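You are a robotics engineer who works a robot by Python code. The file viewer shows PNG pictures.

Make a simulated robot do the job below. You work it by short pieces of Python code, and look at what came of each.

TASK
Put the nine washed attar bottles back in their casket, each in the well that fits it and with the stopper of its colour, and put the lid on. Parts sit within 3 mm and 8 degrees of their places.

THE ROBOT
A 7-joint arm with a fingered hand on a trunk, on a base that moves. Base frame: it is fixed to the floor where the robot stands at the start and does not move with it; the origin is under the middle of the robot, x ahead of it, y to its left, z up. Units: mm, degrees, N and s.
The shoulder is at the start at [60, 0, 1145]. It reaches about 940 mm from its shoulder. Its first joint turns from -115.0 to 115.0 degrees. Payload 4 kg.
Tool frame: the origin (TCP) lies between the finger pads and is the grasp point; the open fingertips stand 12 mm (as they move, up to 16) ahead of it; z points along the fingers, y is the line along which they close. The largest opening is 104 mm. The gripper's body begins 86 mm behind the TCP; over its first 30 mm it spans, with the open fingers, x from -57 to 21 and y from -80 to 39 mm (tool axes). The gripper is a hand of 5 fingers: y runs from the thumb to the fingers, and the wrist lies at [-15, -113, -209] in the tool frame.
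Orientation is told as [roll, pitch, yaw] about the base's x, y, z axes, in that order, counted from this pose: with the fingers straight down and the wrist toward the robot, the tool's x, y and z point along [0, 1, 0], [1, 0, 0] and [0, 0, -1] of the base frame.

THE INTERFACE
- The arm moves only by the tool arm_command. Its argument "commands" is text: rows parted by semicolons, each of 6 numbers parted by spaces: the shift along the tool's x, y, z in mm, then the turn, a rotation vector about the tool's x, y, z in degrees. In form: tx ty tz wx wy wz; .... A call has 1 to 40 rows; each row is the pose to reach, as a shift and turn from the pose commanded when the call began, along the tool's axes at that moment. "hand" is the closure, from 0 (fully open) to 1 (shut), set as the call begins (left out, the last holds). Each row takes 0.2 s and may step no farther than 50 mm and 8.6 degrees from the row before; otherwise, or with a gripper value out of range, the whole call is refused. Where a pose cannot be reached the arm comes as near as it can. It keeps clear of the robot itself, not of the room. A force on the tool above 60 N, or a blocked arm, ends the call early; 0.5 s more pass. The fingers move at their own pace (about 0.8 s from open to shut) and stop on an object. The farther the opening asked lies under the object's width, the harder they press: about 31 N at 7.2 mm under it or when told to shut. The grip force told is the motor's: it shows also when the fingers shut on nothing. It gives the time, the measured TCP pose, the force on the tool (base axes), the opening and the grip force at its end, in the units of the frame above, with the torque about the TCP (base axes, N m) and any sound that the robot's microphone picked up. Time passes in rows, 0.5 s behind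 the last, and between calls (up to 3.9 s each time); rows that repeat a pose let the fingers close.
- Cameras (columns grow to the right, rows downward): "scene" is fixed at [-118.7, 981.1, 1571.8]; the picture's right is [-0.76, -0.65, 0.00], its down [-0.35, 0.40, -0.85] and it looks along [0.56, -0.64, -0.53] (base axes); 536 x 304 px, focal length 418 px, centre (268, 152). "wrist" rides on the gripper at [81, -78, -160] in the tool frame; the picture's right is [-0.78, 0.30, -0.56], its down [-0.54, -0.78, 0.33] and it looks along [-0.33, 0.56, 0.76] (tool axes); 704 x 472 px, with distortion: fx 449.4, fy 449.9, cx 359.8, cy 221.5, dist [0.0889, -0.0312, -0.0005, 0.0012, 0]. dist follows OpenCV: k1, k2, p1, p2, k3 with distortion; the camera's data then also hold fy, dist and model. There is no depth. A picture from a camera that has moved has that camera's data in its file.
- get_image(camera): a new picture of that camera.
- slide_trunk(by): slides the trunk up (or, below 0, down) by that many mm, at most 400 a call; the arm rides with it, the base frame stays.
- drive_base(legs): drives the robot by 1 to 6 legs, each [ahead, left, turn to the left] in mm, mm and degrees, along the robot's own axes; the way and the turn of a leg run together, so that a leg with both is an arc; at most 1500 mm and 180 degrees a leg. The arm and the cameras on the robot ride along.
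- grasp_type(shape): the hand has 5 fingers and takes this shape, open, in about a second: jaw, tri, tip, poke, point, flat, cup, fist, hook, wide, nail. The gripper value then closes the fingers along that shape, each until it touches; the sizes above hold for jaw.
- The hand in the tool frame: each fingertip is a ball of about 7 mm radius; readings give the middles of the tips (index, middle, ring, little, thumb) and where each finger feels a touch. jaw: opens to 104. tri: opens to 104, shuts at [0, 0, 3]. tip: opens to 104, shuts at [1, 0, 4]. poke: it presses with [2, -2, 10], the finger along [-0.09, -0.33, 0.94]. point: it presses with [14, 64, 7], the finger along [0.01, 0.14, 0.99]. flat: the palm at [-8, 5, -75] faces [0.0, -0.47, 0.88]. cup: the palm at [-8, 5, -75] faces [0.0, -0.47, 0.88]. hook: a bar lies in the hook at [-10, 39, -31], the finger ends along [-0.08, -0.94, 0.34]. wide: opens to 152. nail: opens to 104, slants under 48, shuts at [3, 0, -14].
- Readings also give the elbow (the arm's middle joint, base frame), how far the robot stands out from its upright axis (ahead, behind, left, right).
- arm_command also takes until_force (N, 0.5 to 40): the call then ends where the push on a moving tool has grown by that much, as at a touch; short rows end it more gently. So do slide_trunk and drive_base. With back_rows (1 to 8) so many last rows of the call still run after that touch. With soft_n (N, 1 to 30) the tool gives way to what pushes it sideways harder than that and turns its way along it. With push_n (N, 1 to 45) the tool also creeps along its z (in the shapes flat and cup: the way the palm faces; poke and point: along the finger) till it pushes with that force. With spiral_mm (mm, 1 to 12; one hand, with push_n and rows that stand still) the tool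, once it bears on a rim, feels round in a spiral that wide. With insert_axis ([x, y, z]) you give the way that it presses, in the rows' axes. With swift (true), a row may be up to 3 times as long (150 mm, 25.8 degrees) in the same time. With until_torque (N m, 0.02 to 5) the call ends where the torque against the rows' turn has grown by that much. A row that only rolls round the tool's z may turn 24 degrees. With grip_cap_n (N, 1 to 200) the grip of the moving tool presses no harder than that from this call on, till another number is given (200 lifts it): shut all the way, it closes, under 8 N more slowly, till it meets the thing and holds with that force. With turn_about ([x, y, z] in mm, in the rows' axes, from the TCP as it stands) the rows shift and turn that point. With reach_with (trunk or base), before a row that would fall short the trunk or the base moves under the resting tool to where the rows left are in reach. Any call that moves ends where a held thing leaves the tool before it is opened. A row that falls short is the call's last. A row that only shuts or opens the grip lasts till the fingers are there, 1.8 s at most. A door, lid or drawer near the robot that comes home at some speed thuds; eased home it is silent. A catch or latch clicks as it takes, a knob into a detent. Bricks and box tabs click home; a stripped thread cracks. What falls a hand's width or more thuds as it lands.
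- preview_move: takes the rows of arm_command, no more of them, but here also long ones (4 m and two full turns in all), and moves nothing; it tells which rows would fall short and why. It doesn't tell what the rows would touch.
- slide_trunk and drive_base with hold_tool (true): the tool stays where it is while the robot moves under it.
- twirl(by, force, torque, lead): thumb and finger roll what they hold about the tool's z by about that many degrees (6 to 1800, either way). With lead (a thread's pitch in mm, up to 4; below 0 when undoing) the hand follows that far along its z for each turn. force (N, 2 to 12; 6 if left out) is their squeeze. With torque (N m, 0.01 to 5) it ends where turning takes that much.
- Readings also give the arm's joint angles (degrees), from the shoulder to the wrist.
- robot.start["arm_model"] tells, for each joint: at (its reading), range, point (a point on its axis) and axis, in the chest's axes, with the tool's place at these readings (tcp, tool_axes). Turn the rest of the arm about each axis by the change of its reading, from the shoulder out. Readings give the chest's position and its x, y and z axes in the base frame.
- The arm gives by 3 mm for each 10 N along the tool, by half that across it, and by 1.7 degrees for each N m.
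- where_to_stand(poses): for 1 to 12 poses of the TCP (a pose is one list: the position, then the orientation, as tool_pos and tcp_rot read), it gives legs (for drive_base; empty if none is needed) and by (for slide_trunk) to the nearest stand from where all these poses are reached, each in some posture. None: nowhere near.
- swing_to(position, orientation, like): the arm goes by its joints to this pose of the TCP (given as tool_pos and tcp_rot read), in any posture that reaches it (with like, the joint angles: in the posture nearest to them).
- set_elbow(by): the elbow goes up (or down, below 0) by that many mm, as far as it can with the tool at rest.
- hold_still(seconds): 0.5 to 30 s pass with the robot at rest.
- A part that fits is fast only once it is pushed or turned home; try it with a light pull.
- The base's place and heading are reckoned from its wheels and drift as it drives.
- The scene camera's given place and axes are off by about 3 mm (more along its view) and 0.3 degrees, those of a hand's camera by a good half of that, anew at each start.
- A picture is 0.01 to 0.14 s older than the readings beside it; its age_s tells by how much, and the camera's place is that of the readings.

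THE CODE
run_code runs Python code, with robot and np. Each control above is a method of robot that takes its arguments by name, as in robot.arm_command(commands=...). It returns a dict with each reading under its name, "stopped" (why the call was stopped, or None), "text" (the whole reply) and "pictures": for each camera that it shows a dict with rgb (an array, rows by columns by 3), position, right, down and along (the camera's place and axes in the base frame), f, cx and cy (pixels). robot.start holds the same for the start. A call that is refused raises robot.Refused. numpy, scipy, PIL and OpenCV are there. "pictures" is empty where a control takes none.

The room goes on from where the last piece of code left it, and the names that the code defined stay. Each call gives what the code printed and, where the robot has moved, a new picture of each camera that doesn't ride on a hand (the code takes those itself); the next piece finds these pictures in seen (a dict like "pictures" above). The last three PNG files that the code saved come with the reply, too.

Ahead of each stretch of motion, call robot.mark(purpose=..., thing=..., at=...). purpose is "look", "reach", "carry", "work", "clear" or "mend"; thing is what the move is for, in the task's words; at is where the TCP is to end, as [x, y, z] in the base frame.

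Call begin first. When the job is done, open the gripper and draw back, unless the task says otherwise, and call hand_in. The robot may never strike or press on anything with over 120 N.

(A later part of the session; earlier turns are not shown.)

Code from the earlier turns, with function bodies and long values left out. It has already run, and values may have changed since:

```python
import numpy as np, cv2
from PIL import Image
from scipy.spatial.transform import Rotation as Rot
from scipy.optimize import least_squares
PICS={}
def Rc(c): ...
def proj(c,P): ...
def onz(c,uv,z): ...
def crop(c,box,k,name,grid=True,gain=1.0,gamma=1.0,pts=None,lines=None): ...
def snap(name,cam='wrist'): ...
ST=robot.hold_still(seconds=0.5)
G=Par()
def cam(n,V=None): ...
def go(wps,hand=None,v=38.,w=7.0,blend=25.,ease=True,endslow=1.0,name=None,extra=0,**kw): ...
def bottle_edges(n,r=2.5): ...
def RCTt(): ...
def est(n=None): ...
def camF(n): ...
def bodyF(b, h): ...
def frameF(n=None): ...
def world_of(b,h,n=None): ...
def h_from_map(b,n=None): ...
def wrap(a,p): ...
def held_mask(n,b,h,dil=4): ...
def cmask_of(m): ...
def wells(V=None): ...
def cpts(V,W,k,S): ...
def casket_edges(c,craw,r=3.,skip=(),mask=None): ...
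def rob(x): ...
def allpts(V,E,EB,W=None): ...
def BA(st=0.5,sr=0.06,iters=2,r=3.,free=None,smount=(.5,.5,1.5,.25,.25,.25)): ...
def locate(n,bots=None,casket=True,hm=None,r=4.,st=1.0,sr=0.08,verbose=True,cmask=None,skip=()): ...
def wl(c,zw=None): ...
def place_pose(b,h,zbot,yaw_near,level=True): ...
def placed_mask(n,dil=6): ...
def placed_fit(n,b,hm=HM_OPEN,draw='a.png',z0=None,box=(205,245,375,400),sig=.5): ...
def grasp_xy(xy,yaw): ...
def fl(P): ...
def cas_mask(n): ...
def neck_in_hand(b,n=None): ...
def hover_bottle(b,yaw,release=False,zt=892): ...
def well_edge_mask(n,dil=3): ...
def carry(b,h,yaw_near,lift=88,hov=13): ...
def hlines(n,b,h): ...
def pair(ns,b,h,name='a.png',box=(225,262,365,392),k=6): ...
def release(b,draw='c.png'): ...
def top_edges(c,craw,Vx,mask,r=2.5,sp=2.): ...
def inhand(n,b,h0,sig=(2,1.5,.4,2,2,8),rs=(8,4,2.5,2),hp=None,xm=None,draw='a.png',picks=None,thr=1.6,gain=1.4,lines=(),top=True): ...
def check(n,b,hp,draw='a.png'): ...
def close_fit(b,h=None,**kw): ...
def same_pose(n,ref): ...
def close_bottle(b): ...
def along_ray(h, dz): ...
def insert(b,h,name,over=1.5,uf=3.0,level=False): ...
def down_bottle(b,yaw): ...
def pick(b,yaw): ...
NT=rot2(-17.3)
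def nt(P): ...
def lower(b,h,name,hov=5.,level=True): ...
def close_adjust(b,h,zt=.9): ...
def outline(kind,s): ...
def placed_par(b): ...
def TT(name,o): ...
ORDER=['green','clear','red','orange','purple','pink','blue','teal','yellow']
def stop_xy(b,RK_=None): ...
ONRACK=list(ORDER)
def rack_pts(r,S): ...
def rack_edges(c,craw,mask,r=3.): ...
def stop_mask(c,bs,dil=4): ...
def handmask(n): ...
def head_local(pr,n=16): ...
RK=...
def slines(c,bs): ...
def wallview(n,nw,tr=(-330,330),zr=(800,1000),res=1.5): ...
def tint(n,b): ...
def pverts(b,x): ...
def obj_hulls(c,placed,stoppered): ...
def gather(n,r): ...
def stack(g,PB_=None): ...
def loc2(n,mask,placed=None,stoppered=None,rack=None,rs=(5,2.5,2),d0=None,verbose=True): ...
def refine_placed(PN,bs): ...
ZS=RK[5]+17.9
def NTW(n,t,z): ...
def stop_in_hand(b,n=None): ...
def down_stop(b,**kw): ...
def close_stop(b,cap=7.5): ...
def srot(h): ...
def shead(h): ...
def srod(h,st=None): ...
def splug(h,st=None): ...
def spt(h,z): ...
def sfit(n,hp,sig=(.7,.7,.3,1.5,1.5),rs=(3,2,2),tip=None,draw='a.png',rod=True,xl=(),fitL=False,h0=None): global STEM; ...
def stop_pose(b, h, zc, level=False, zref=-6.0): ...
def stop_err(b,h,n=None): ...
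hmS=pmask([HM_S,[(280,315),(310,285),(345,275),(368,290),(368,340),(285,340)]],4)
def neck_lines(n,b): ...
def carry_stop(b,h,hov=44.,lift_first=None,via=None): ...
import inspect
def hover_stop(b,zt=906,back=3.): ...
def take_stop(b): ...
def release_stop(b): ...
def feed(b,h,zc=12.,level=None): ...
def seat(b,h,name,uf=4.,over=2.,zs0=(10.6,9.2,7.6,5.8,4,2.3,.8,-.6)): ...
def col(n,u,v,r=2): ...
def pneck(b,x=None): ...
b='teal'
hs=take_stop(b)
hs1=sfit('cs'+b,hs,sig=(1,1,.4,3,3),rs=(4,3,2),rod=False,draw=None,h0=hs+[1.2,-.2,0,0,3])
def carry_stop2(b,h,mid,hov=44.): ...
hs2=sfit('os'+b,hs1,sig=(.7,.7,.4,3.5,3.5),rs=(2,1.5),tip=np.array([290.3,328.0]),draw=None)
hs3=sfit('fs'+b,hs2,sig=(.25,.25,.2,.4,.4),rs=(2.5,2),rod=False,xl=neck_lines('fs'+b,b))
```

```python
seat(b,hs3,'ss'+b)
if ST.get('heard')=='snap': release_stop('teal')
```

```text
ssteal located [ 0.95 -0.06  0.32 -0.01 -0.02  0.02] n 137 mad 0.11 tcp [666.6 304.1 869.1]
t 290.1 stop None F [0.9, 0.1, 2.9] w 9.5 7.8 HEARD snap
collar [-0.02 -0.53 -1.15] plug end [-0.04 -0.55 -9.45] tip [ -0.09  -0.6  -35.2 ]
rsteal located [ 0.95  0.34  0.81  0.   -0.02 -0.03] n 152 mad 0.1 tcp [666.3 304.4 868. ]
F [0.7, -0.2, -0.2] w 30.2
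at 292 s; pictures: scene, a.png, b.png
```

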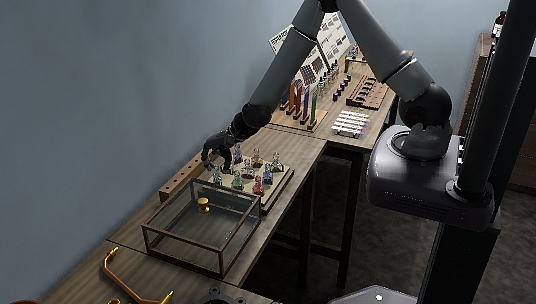

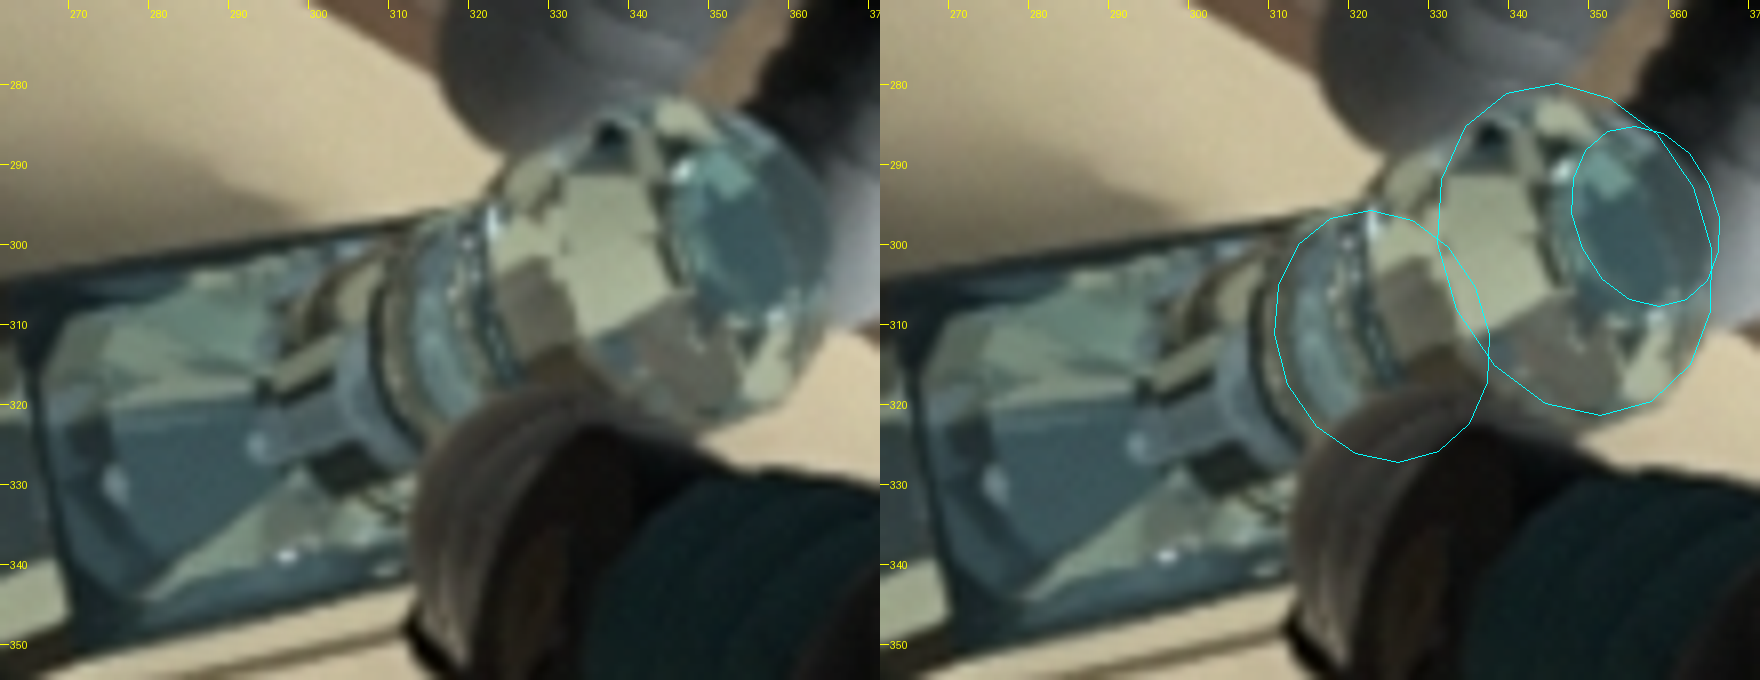

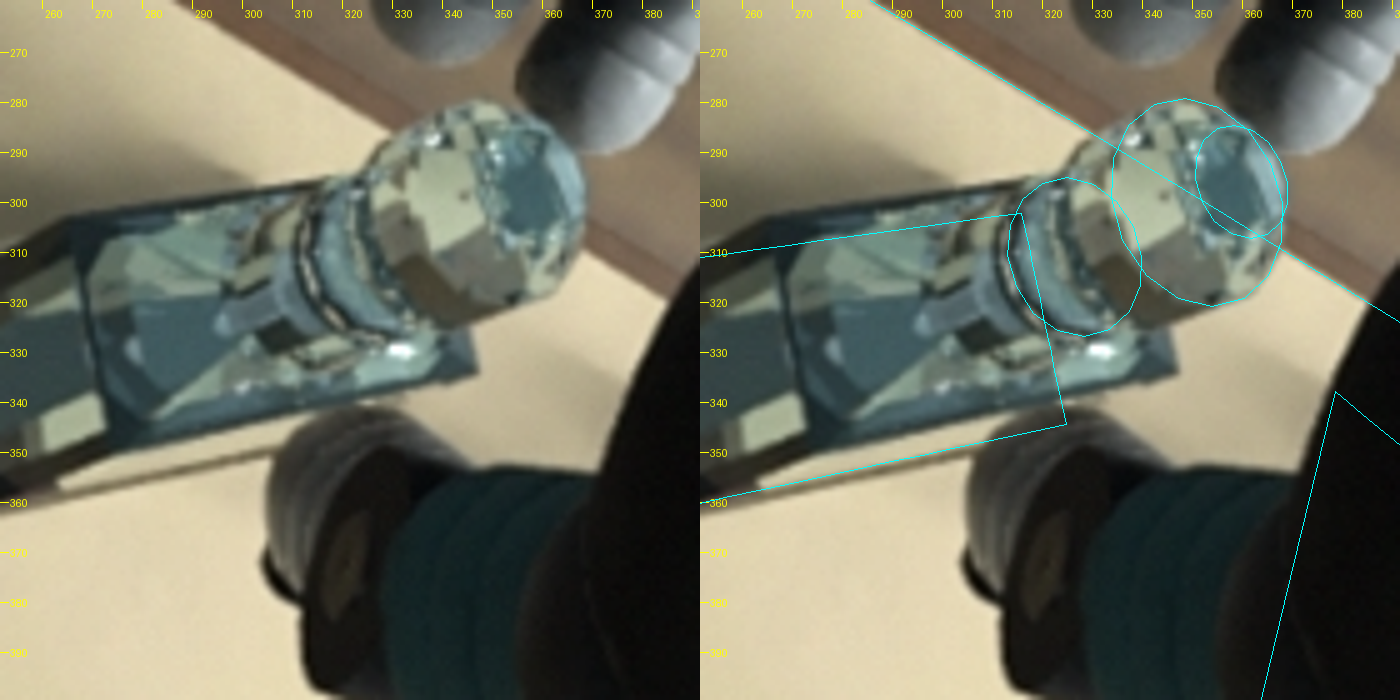

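```python
print(list(PICS.keys()))
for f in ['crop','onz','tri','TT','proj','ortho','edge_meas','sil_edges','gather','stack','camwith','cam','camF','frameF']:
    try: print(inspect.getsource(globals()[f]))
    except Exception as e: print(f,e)
snap('sc_lid','scene')
crop(PICS['sc_lid'],(130,130,310,290),8,'a.png',gain=1.6)
crop(PICS['w1'],(0,0,704,472),2,'b.png',gain=1.4)
crop(PICS['rsteal'],(0,0,704,472),2,'c.png',gain=1.6)
```

```text
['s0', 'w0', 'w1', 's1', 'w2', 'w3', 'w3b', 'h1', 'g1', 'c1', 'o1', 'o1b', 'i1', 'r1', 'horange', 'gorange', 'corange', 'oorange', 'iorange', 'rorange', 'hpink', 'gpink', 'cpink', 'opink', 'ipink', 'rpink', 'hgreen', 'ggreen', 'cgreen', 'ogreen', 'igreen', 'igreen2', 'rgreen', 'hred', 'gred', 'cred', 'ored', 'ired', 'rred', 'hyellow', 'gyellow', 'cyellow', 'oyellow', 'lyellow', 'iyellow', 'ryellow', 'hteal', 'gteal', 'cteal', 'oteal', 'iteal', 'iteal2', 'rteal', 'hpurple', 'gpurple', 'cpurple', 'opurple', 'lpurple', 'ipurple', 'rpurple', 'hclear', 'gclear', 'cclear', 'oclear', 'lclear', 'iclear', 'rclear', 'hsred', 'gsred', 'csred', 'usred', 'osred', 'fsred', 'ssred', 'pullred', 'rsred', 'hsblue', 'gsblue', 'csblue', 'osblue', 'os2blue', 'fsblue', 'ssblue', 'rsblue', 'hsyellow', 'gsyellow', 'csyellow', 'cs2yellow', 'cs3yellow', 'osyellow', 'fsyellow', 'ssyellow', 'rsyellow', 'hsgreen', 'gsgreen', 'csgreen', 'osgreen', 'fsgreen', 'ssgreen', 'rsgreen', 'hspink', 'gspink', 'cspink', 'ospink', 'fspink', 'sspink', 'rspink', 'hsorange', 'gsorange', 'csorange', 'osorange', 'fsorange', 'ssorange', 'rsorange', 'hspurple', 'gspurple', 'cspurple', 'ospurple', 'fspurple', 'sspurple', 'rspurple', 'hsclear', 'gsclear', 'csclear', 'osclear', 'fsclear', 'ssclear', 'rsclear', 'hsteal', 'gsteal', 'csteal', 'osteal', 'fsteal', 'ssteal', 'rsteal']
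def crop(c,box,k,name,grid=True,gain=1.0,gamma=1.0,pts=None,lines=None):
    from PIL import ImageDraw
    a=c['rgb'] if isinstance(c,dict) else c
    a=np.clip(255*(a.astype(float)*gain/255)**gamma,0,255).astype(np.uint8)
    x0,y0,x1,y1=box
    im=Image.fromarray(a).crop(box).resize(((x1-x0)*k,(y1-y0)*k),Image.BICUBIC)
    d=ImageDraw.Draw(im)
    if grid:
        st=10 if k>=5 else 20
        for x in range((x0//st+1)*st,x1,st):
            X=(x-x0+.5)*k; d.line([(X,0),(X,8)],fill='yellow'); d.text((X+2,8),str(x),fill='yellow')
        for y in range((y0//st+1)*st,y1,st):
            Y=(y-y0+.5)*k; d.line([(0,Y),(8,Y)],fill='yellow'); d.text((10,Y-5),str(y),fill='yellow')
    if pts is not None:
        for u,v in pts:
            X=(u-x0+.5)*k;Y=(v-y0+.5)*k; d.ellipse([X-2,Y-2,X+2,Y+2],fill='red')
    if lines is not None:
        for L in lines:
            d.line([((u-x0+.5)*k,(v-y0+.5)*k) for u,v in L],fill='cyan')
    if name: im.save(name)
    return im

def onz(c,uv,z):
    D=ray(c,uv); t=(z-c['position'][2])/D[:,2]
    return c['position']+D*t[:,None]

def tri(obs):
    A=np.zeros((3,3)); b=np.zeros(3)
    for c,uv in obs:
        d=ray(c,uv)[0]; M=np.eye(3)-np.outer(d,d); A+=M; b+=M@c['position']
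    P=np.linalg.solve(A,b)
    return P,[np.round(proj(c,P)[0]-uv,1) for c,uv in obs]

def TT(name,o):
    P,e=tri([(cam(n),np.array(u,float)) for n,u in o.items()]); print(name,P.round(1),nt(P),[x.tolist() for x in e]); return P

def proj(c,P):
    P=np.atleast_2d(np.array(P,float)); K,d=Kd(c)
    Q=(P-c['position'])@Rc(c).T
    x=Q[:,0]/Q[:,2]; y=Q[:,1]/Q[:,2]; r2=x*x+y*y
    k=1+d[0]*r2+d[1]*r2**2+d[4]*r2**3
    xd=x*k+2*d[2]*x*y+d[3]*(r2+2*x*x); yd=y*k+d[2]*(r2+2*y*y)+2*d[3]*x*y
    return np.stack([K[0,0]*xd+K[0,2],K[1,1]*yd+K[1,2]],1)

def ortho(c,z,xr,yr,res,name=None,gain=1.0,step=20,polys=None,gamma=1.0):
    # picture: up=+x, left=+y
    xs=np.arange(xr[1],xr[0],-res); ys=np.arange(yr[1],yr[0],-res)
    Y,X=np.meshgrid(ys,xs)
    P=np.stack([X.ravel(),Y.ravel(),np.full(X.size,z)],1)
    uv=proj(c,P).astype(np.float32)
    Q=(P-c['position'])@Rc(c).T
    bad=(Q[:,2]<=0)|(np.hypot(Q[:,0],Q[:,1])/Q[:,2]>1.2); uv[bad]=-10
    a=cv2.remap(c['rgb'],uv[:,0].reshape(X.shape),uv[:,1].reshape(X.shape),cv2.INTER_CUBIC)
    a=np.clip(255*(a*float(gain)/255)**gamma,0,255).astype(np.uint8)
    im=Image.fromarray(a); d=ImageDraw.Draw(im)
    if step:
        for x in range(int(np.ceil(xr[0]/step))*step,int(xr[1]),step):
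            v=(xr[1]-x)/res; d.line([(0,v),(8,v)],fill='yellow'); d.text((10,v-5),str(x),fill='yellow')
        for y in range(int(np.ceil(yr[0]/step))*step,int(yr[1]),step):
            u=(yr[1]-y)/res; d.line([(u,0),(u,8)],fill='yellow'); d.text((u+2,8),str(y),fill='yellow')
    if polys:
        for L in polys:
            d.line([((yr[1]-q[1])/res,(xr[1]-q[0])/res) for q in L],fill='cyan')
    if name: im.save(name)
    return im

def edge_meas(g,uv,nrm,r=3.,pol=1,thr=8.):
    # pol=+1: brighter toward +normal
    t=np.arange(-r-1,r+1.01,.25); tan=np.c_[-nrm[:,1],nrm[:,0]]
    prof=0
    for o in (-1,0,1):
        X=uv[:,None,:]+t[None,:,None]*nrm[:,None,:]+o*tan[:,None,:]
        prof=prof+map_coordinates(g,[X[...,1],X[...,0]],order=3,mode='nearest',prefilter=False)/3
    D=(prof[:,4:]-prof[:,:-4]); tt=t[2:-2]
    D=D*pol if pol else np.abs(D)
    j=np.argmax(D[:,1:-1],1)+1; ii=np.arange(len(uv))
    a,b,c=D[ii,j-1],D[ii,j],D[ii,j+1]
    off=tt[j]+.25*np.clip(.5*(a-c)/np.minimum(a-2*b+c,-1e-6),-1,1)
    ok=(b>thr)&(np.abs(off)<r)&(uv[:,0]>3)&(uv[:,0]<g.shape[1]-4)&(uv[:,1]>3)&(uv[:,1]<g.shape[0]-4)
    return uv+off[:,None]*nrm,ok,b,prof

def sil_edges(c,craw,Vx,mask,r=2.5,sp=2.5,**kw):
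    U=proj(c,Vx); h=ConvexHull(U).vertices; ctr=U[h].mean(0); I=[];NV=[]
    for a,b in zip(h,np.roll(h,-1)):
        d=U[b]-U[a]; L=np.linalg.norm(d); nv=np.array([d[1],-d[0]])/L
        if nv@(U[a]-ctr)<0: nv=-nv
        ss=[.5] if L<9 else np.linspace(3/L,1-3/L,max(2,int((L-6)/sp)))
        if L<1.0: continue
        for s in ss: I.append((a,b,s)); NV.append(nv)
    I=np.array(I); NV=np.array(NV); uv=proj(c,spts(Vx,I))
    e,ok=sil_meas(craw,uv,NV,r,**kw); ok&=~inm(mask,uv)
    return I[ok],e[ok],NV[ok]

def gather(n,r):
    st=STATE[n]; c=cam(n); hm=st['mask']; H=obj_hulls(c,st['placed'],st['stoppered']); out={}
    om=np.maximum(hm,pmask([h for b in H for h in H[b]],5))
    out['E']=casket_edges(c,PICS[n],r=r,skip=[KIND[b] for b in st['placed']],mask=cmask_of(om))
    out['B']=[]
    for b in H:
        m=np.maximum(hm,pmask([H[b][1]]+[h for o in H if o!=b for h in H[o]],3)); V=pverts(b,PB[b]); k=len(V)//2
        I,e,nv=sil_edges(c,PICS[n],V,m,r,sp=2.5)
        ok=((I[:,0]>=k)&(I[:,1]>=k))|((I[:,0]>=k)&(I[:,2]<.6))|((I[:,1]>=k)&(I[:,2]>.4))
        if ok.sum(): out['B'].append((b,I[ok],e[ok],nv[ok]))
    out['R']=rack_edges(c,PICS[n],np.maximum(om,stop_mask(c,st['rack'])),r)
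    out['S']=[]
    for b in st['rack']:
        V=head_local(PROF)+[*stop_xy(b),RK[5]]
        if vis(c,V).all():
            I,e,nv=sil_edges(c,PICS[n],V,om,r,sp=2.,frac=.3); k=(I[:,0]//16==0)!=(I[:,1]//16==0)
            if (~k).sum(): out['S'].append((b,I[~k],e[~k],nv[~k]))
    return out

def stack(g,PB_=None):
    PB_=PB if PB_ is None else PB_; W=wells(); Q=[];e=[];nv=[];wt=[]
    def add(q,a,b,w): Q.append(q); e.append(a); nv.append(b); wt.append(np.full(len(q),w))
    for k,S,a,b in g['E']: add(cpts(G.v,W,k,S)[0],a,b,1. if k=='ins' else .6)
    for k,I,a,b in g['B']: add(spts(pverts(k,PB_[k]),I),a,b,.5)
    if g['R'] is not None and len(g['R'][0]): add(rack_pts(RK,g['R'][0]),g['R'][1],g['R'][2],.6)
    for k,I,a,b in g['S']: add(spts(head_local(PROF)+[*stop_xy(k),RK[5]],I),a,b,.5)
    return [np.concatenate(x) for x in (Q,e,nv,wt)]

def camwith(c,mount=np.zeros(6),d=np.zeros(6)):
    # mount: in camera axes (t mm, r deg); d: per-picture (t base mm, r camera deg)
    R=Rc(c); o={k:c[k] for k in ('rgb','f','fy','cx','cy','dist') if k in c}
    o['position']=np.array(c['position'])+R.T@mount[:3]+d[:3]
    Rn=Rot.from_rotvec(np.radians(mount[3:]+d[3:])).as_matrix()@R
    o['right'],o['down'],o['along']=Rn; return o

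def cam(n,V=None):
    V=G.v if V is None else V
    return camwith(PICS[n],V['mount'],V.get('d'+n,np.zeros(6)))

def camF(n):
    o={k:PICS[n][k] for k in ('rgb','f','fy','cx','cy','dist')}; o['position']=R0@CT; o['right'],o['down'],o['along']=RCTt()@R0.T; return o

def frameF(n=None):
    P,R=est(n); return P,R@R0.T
at 292 s; pictures: a.png, b.png, c.png
```

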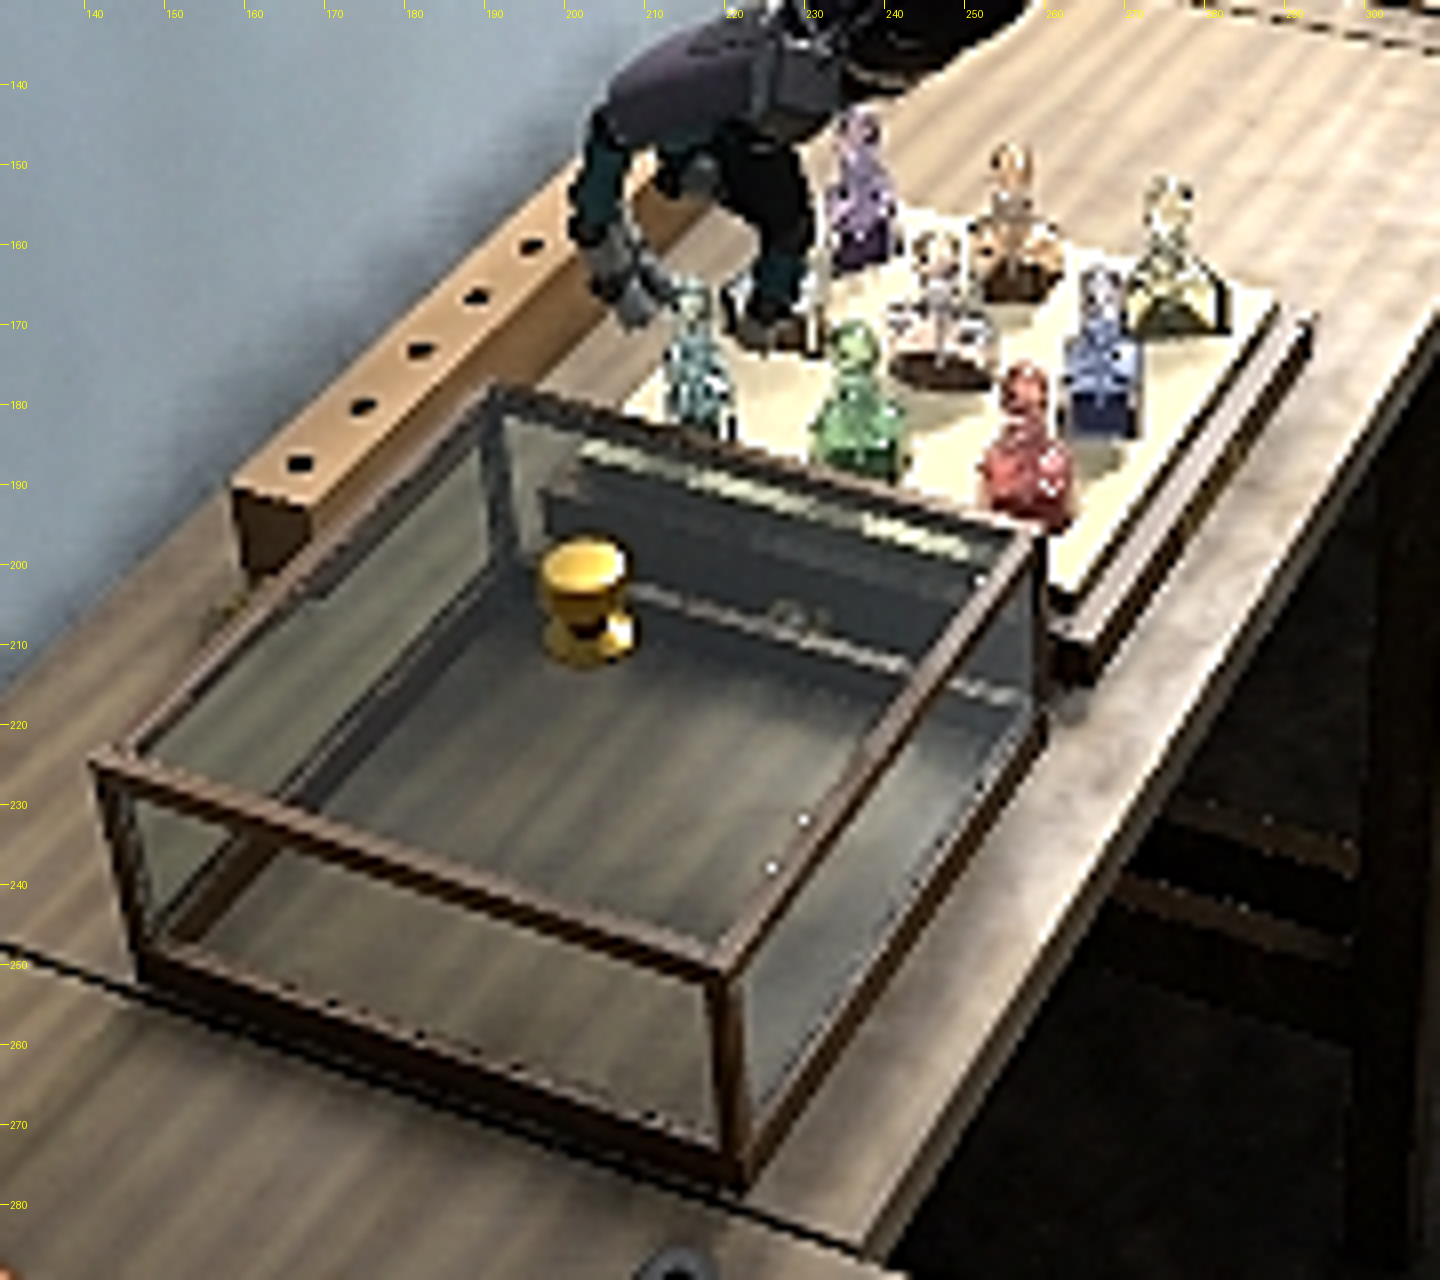

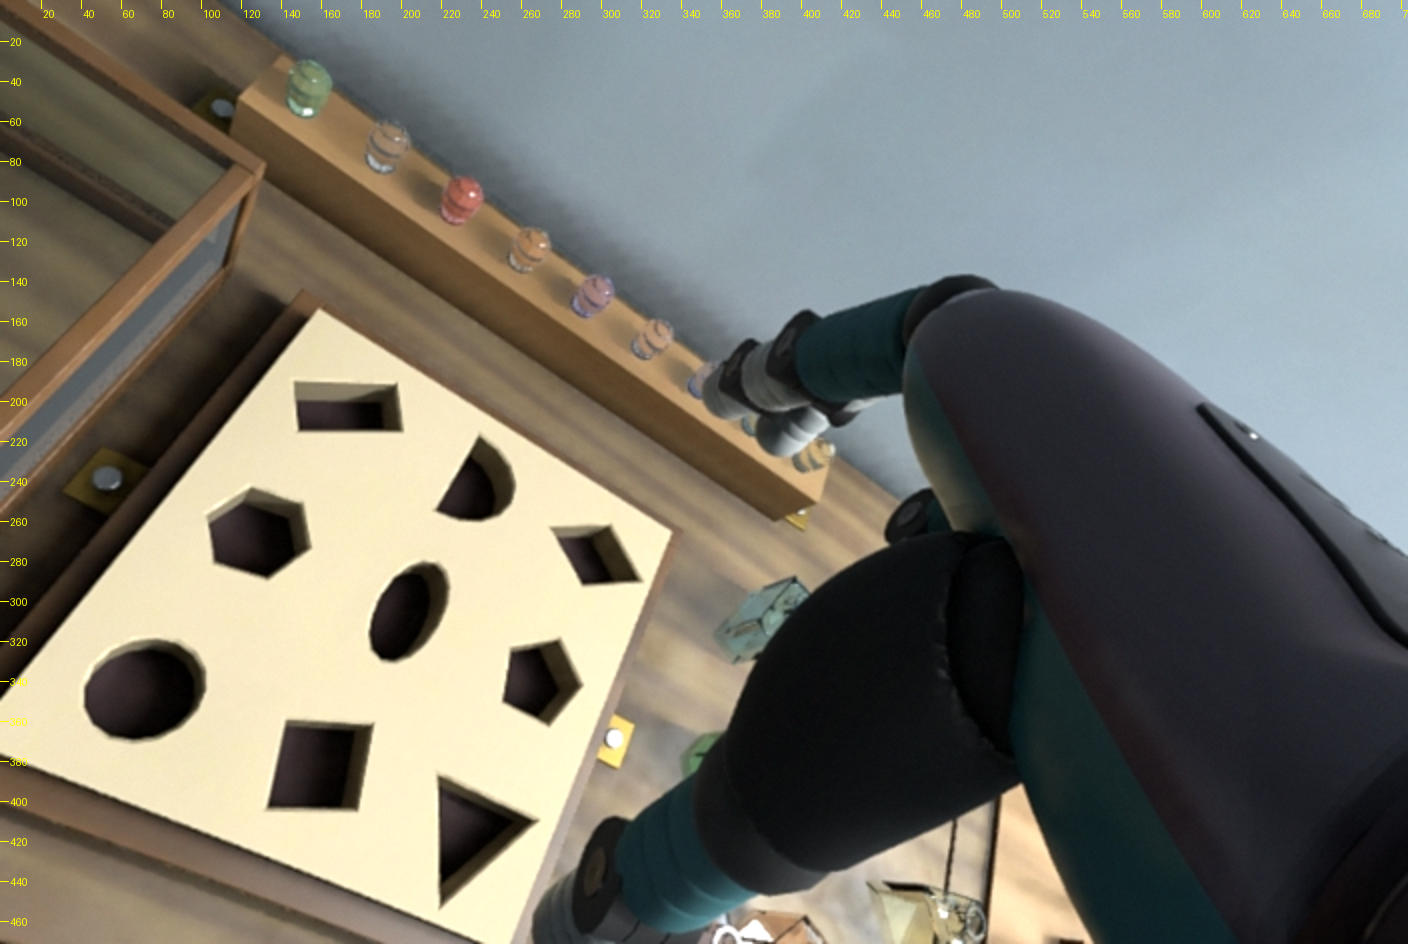

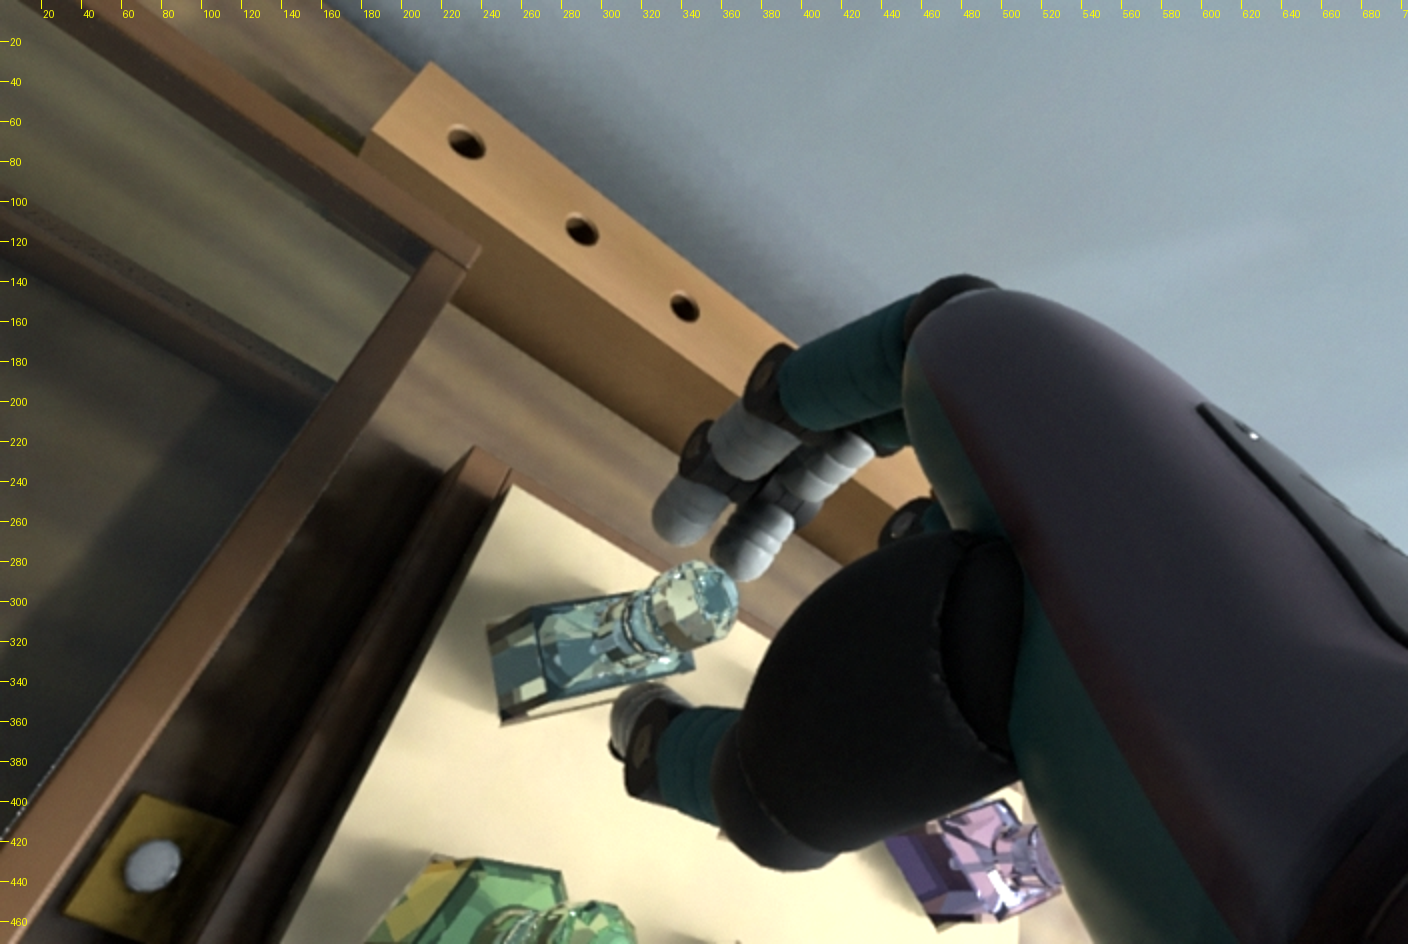

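```python
A=TT('lid top BR',{'w1':(132.5,81.5),'osteal':(205.5,173),'rsteal':(240.5,123.5)})
names=['w1','osteal','rsteal','osgreen','rsgreen','osclear','rsclear','osred','rsred','oorange','opink','ogreen']
ims=[]
for n in names:
    c=cam(n); u,v=proj(c,A)[0].round().astype(int); print(n,u,v,c['position'].round(0))
    ims.append(np.array(crop(PICS[n],(u-45,v-25,u+25,v+65),4,None,gain=1.8,pts=proj(c,A))))
Image.fromarray(np.vstack([np.hstack(ims[:6]),np.hstack(ims[6:])])).save('a.png')
Cn=NT@G.v['C'][:2]; print(G.v['C'],Cn)
K=NTW(Cn[0]+106,Cn[1]+106,810)
ims=[]
for n in ['osteal','rsteal','rsgreen','osclear','rsclear','hsorange','hspurple','ospink']:
    c=cam(n); u,v=proj(c,K)[0].round().astype(int)
    ims.append(np.array(crop(PICS[n],(u-35,v-30,u+35,v+40),6,None,gain=1.8)))
Image.fromarray(np.vstack([np.hstack(ims[:4]),np.hstack(ims[4:])])).save('b.png')
```

```text
lid top BR [687.1 389.7 874.4] [[772. 168. 874.]] [[0.2, -0.2], [-0.2, 0.3], [-0.1, -0.1]]
w1 133 81 [ 485.  246. 1217.]
osteal 205 173 [ 572.  356. 1077.]
rsteal 240 123 [ 559.  356. 1024.]
osgreen 261 85 [ 507.  337. 1074.]
rsgreen 292 34 [ 504.  327. 1029.]
osclear 58 80 [ 594.  291. 1078.]
rsclear 77 6 [ 579.  294. 1021.]
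osred 308 19 [ 441.  318. 1075.]
rsred 336 -33 [ 444.  316. 1032.]
oorange -15 -170 [ 551.  207. 1050.]
opink 124 -42 [ 533.  279. 1050.]
ogreen 307 64 [ 506.  326. 1049.]
[623.22242806 219.76974323  17.30021957  68.05430703 102.27971588] [660.3823434   24.49684468]
at 292 s; pictures: a.png, b.png
```

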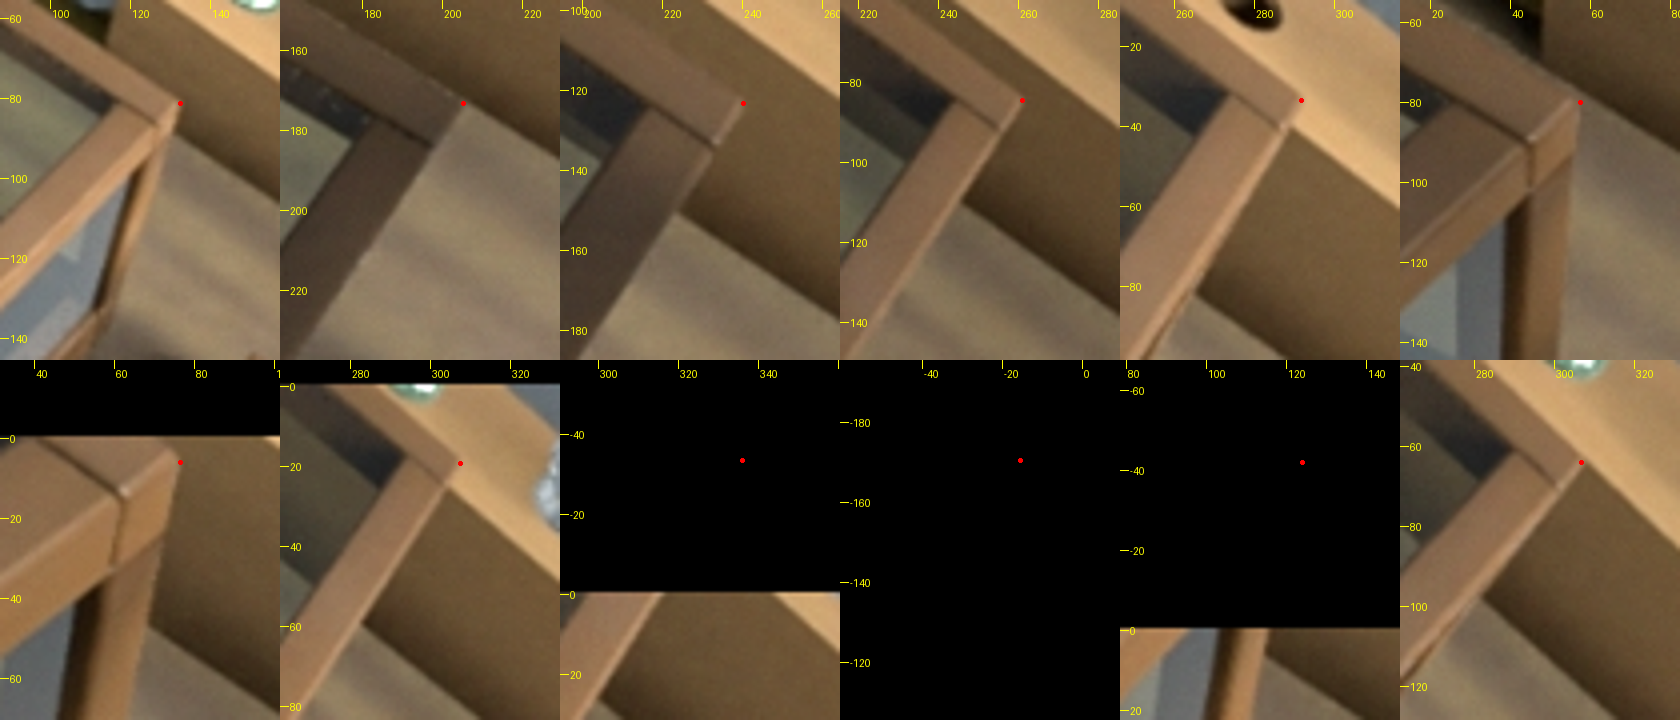

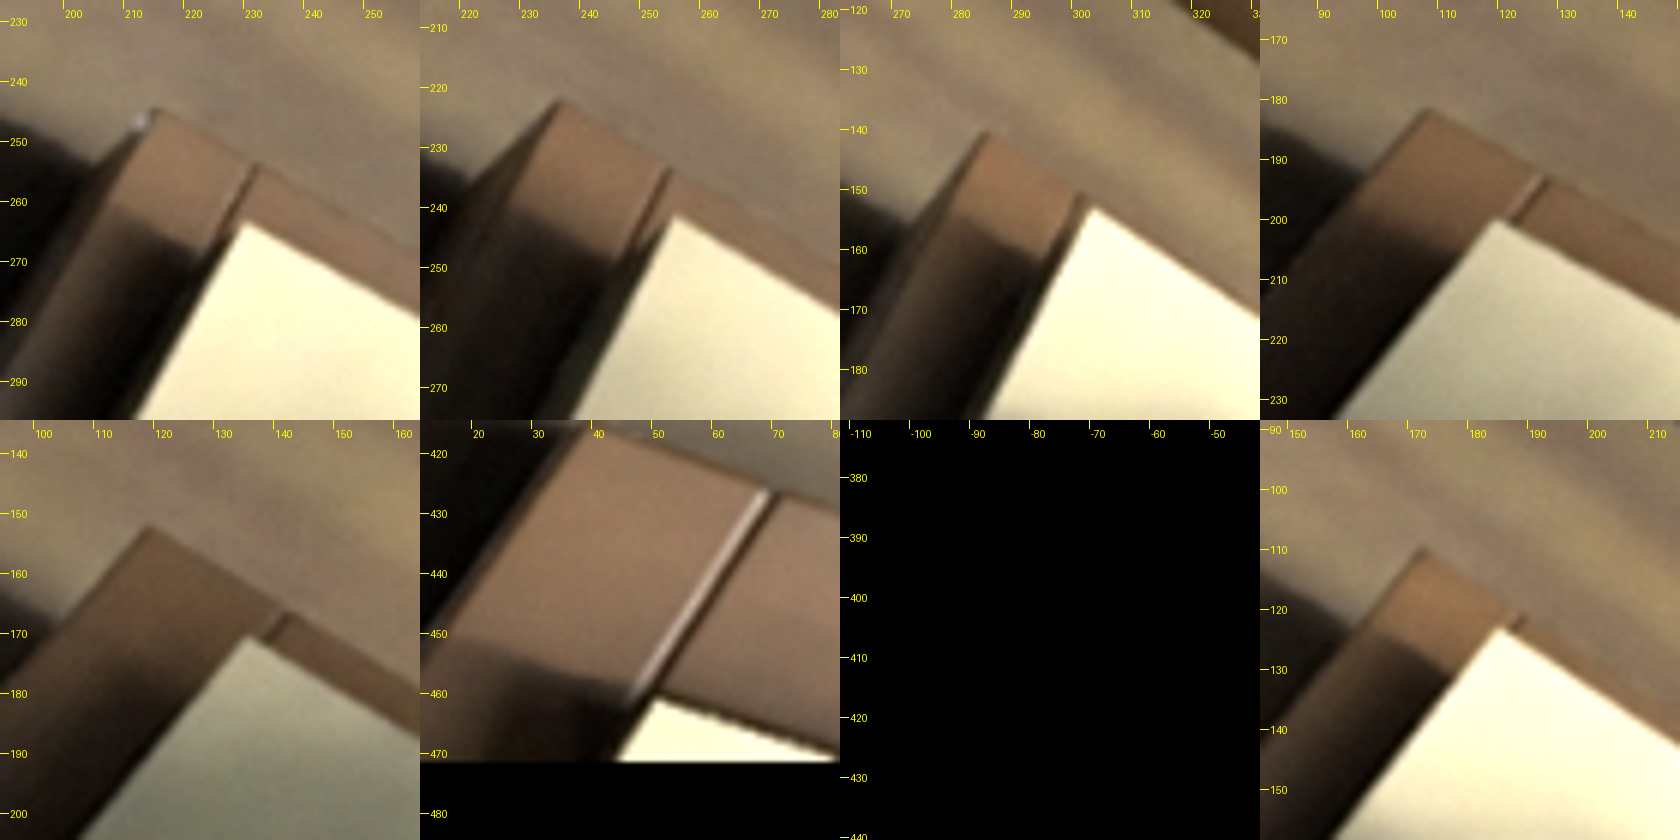

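```python
Ko=TT('rim outer',{'osteal':(215,244),'rsteal':(236.5,221.8),'rsgreen':(285.5,140),'osclear':(108,181.2),'rsclear':(119,151.8),'ospink':(172.5,109.5)})
Ks=TT('seam',{'osteal':(232,253.6),'rsteal':(254.5,233),'rsgreen':(301.5,150.5),'osclear':(127.7,192.6),'rsclear':(141.8,166.4),'ospink':(189.3,120.5),'hsorange':(70.3,425.7)})
Ki=TT('insert',{'osteal':(230.2,263.2),'rsteal':(255.8,241),'rsgreen':(303.5,152.6),'osclear':(119.5,199.6),'rsclear':(135.3,170.1),'ospink':(185.3,122.7),'hsorange':(50.6,460.8)})
for P in (Ko,Ks,Ki,A): print((NT@P[:2]-Cn).round(2),P[2].round(2))
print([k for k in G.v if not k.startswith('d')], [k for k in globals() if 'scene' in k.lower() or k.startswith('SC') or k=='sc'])
# average several scene pictures
acc=[robot.get_image(camera='scene')['pictures']['scene']['rgb'].astype(float) for i in range(6)]
PICS['sc_lid']['rgb']=np.mean(acc,0).round().astype(np.uint8)
sc=PICS['sc_lid']; print({k:sc[k] for k in sc if k not in('rgb','st')})
ins=np.array([NTW(Cn[0]+a*102.28,Cn[1]+b_*102.28,814.7) for a,b_ in ((1,1),(1,-1),(-1,-1),(-1,1),(1,1))])
holes=np.array([[*stop_xy(k),RK[5]] for k in ORDER]); heads=np.array([pneck(k)+[0,0,16] for k in ORDER])
crop(sc,(130,130,310,290),8,'a.png',gain=1.3,pts=np.r_[proj(sc,holes),proj(sc,heads),proj(sc,A)],lines=[proj(sc,ins)])
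```

```text
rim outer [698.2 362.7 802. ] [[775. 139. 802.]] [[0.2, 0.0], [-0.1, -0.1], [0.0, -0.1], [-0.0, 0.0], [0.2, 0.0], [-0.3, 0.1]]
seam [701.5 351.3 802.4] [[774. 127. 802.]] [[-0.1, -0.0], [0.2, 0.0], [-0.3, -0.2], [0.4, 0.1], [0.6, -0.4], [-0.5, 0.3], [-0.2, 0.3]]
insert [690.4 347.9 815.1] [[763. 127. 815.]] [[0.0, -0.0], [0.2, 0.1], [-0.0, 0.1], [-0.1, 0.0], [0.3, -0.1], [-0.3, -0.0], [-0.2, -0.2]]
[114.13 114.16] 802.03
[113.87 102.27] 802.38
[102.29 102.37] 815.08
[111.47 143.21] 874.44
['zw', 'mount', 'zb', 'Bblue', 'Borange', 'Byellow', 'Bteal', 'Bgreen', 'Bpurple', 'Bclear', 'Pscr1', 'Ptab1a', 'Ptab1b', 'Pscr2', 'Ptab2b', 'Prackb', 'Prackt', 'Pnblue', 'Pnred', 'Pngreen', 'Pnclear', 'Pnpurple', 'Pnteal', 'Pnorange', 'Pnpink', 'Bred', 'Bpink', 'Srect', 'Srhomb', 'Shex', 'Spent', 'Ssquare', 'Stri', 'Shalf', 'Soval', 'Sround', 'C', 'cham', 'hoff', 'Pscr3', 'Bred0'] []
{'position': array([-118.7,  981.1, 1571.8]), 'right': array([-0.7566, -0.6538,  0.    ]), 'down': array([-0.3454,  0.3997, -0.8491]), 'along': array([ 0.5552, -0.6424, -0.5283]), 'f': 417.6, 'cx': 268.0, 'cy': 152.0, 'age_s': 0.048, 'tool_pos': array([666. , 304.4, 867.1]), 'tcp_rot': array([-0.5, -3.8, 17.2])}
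at 292 s; pictures: a.png
```

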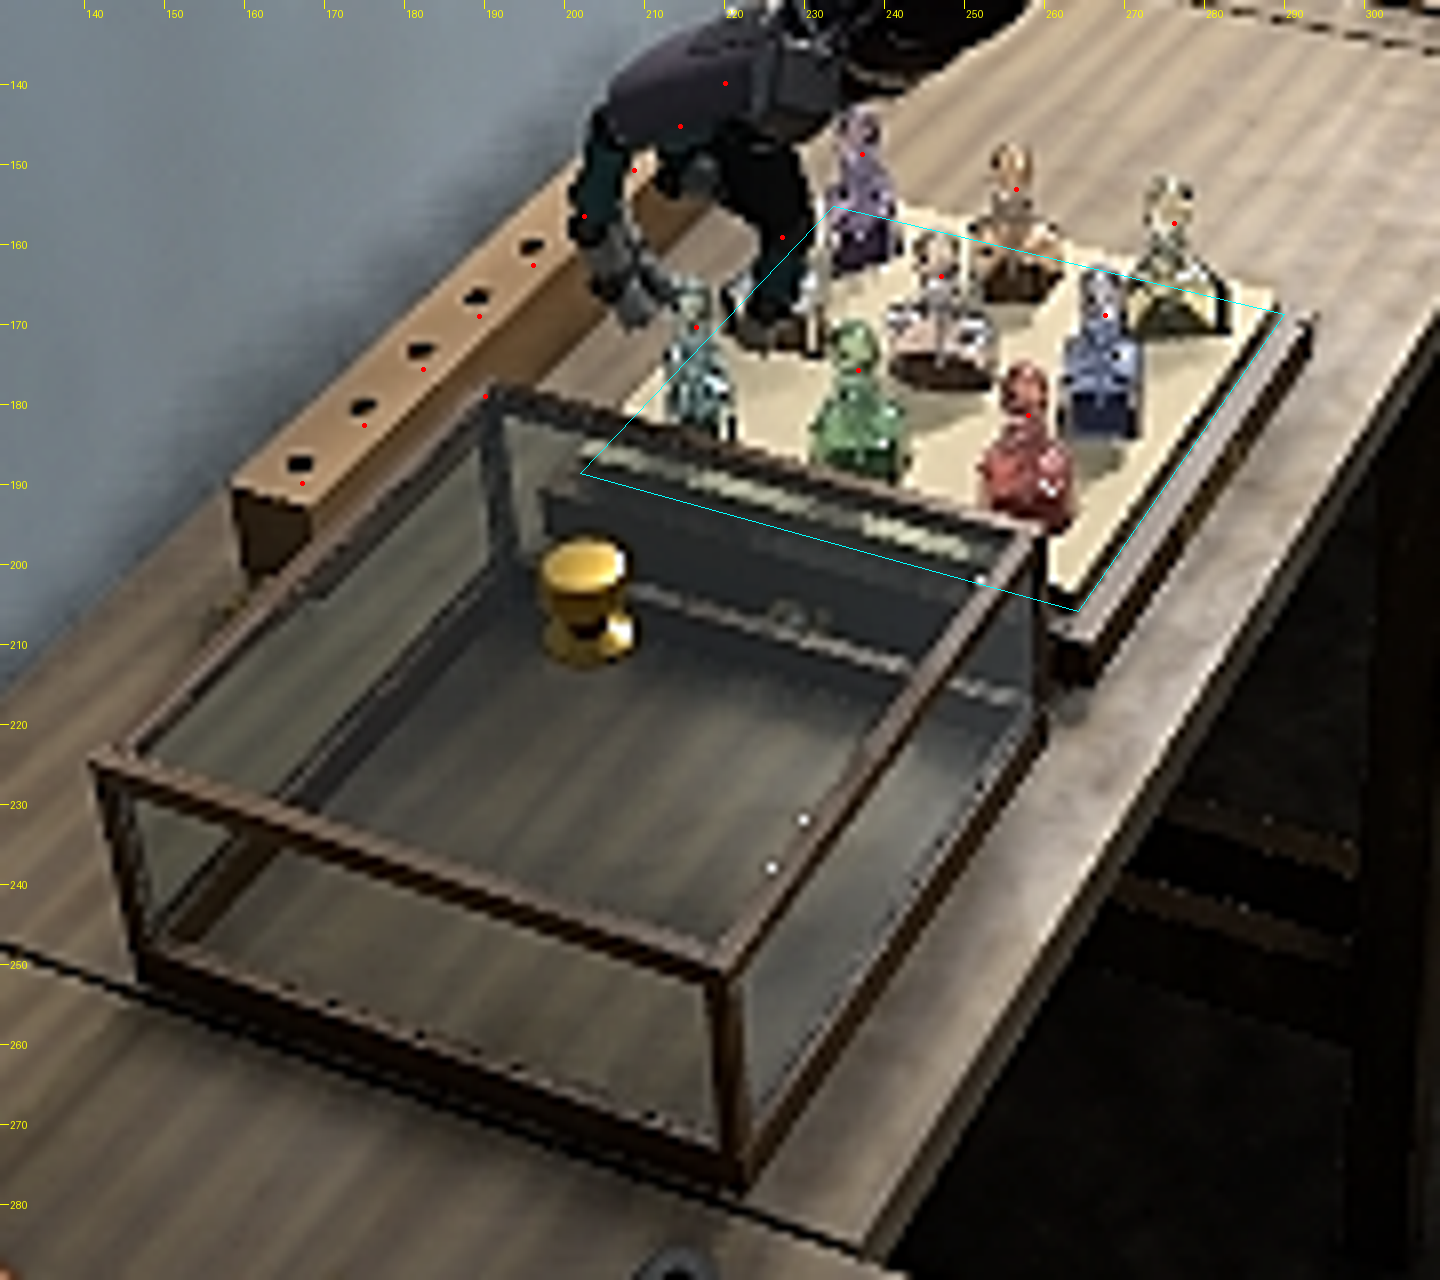

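```python
Pw=np.r_[holes[:5],ins[[2,3]],[NTW(Cn[0]-114.1,Cn[1]-114.1,802.2)],heads[[0,2,3,4,5,6,8]]]
Uw=np.array([(167,187.4),(174.8,180.2),(182,173.2),(189,166.5),(195.8,160.2),(289.2,165.9),(263,203.4),(293.8,168.6),(236.1,172.8),(257.4,178.2),(255.9,150.5),(236.7,146),(246.6,161.3),(267,166),(275.7,154.6)])
wt=np.array([1]*7+[.5]+[.5]*7)
def scam(d):
    o={k:sc[k] for k in ('rgb','f','cx','cy')}; o['position']=sc['position']+d[:3]
    o['right'],o['down'],o['along']=Rot.from_rotvec(np.radians(d[3:])).as_matrix()@Rc(sc); return o
s=least_squares(lambda d:np.r_[((proj(scam(d),Pw)-Uw)*wt[:,None]).ravel()/.3,d/np.array([4]*3+[.3]*3)],np.zeros(6)); SCD=s.x; SCAM=scam(SCD)
print(SCD.round(2),(proj(SCAM,Pw)-Uw).round(1).tolist())
top=np.array([(190.6,177.2),(259.6,195.6),(220.0,251.0),(140.7,224.6)]); bot=np.array([(260.6,222),(222.6,279),(146.5,251.6)])
for P in onz(SCAM,top,874.4): print('top',(NT@P[:2]).round(1))
for P in onz(SCAM,bot,782.8): print('bot',(NT@P[:2]).round(1))
print('knob base',NT@onz(SCAM,(202.9,208.6),874.4)[0,:2])
for z in (898,900,902,904,906): print(z,NT@onz(SCAM,(202.4,199.9),z)[0,:2])
crop(sc,(188,190,218,220),30,'a.png',gain=1.3)
crop(PICS['osclear'],(0,30,200,330),5,'b.png',gain=2.2)
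crop(PICS['rsred'],(0,0,400,472),3,'c.png',gain=2)
```

```text
[-4.62  0.9   0.8   0.3   0.02 -0.11] [[-0.1, -0.0], [-0.2, -0.1], [-0.0, -0.1], [-0.0, -0.0], [-0.1, -0.0], [0.1, 0.2], [0.5, -0.3], [0.1, -0.3], [0.0, 0.3], [-0.1, 0.5], [-0.1, 0.1], [-0.1, 0.2], [-0.1, 0.2], [-0.1, 0.3], [-0.1, 0.2]]
top [767.1 169.8]
top [550.5 168.7]
top [549.1 389.6]
top [771.5 389.3]
bot [547.9 170.3]
bot [548.  390.8]
bot [771.1 390. ]
knob base [662.55273312 275.9674759 ]
898 [665.148495   270.26459281]
900 [663.69321531 272.35169828]
902 [662.23793561 274.43880375]
904 [660.78265591 276.52590922]
906 [659.32737622 278.61301468]
at 292 s; pictures: a.png, b.png, c.png
```

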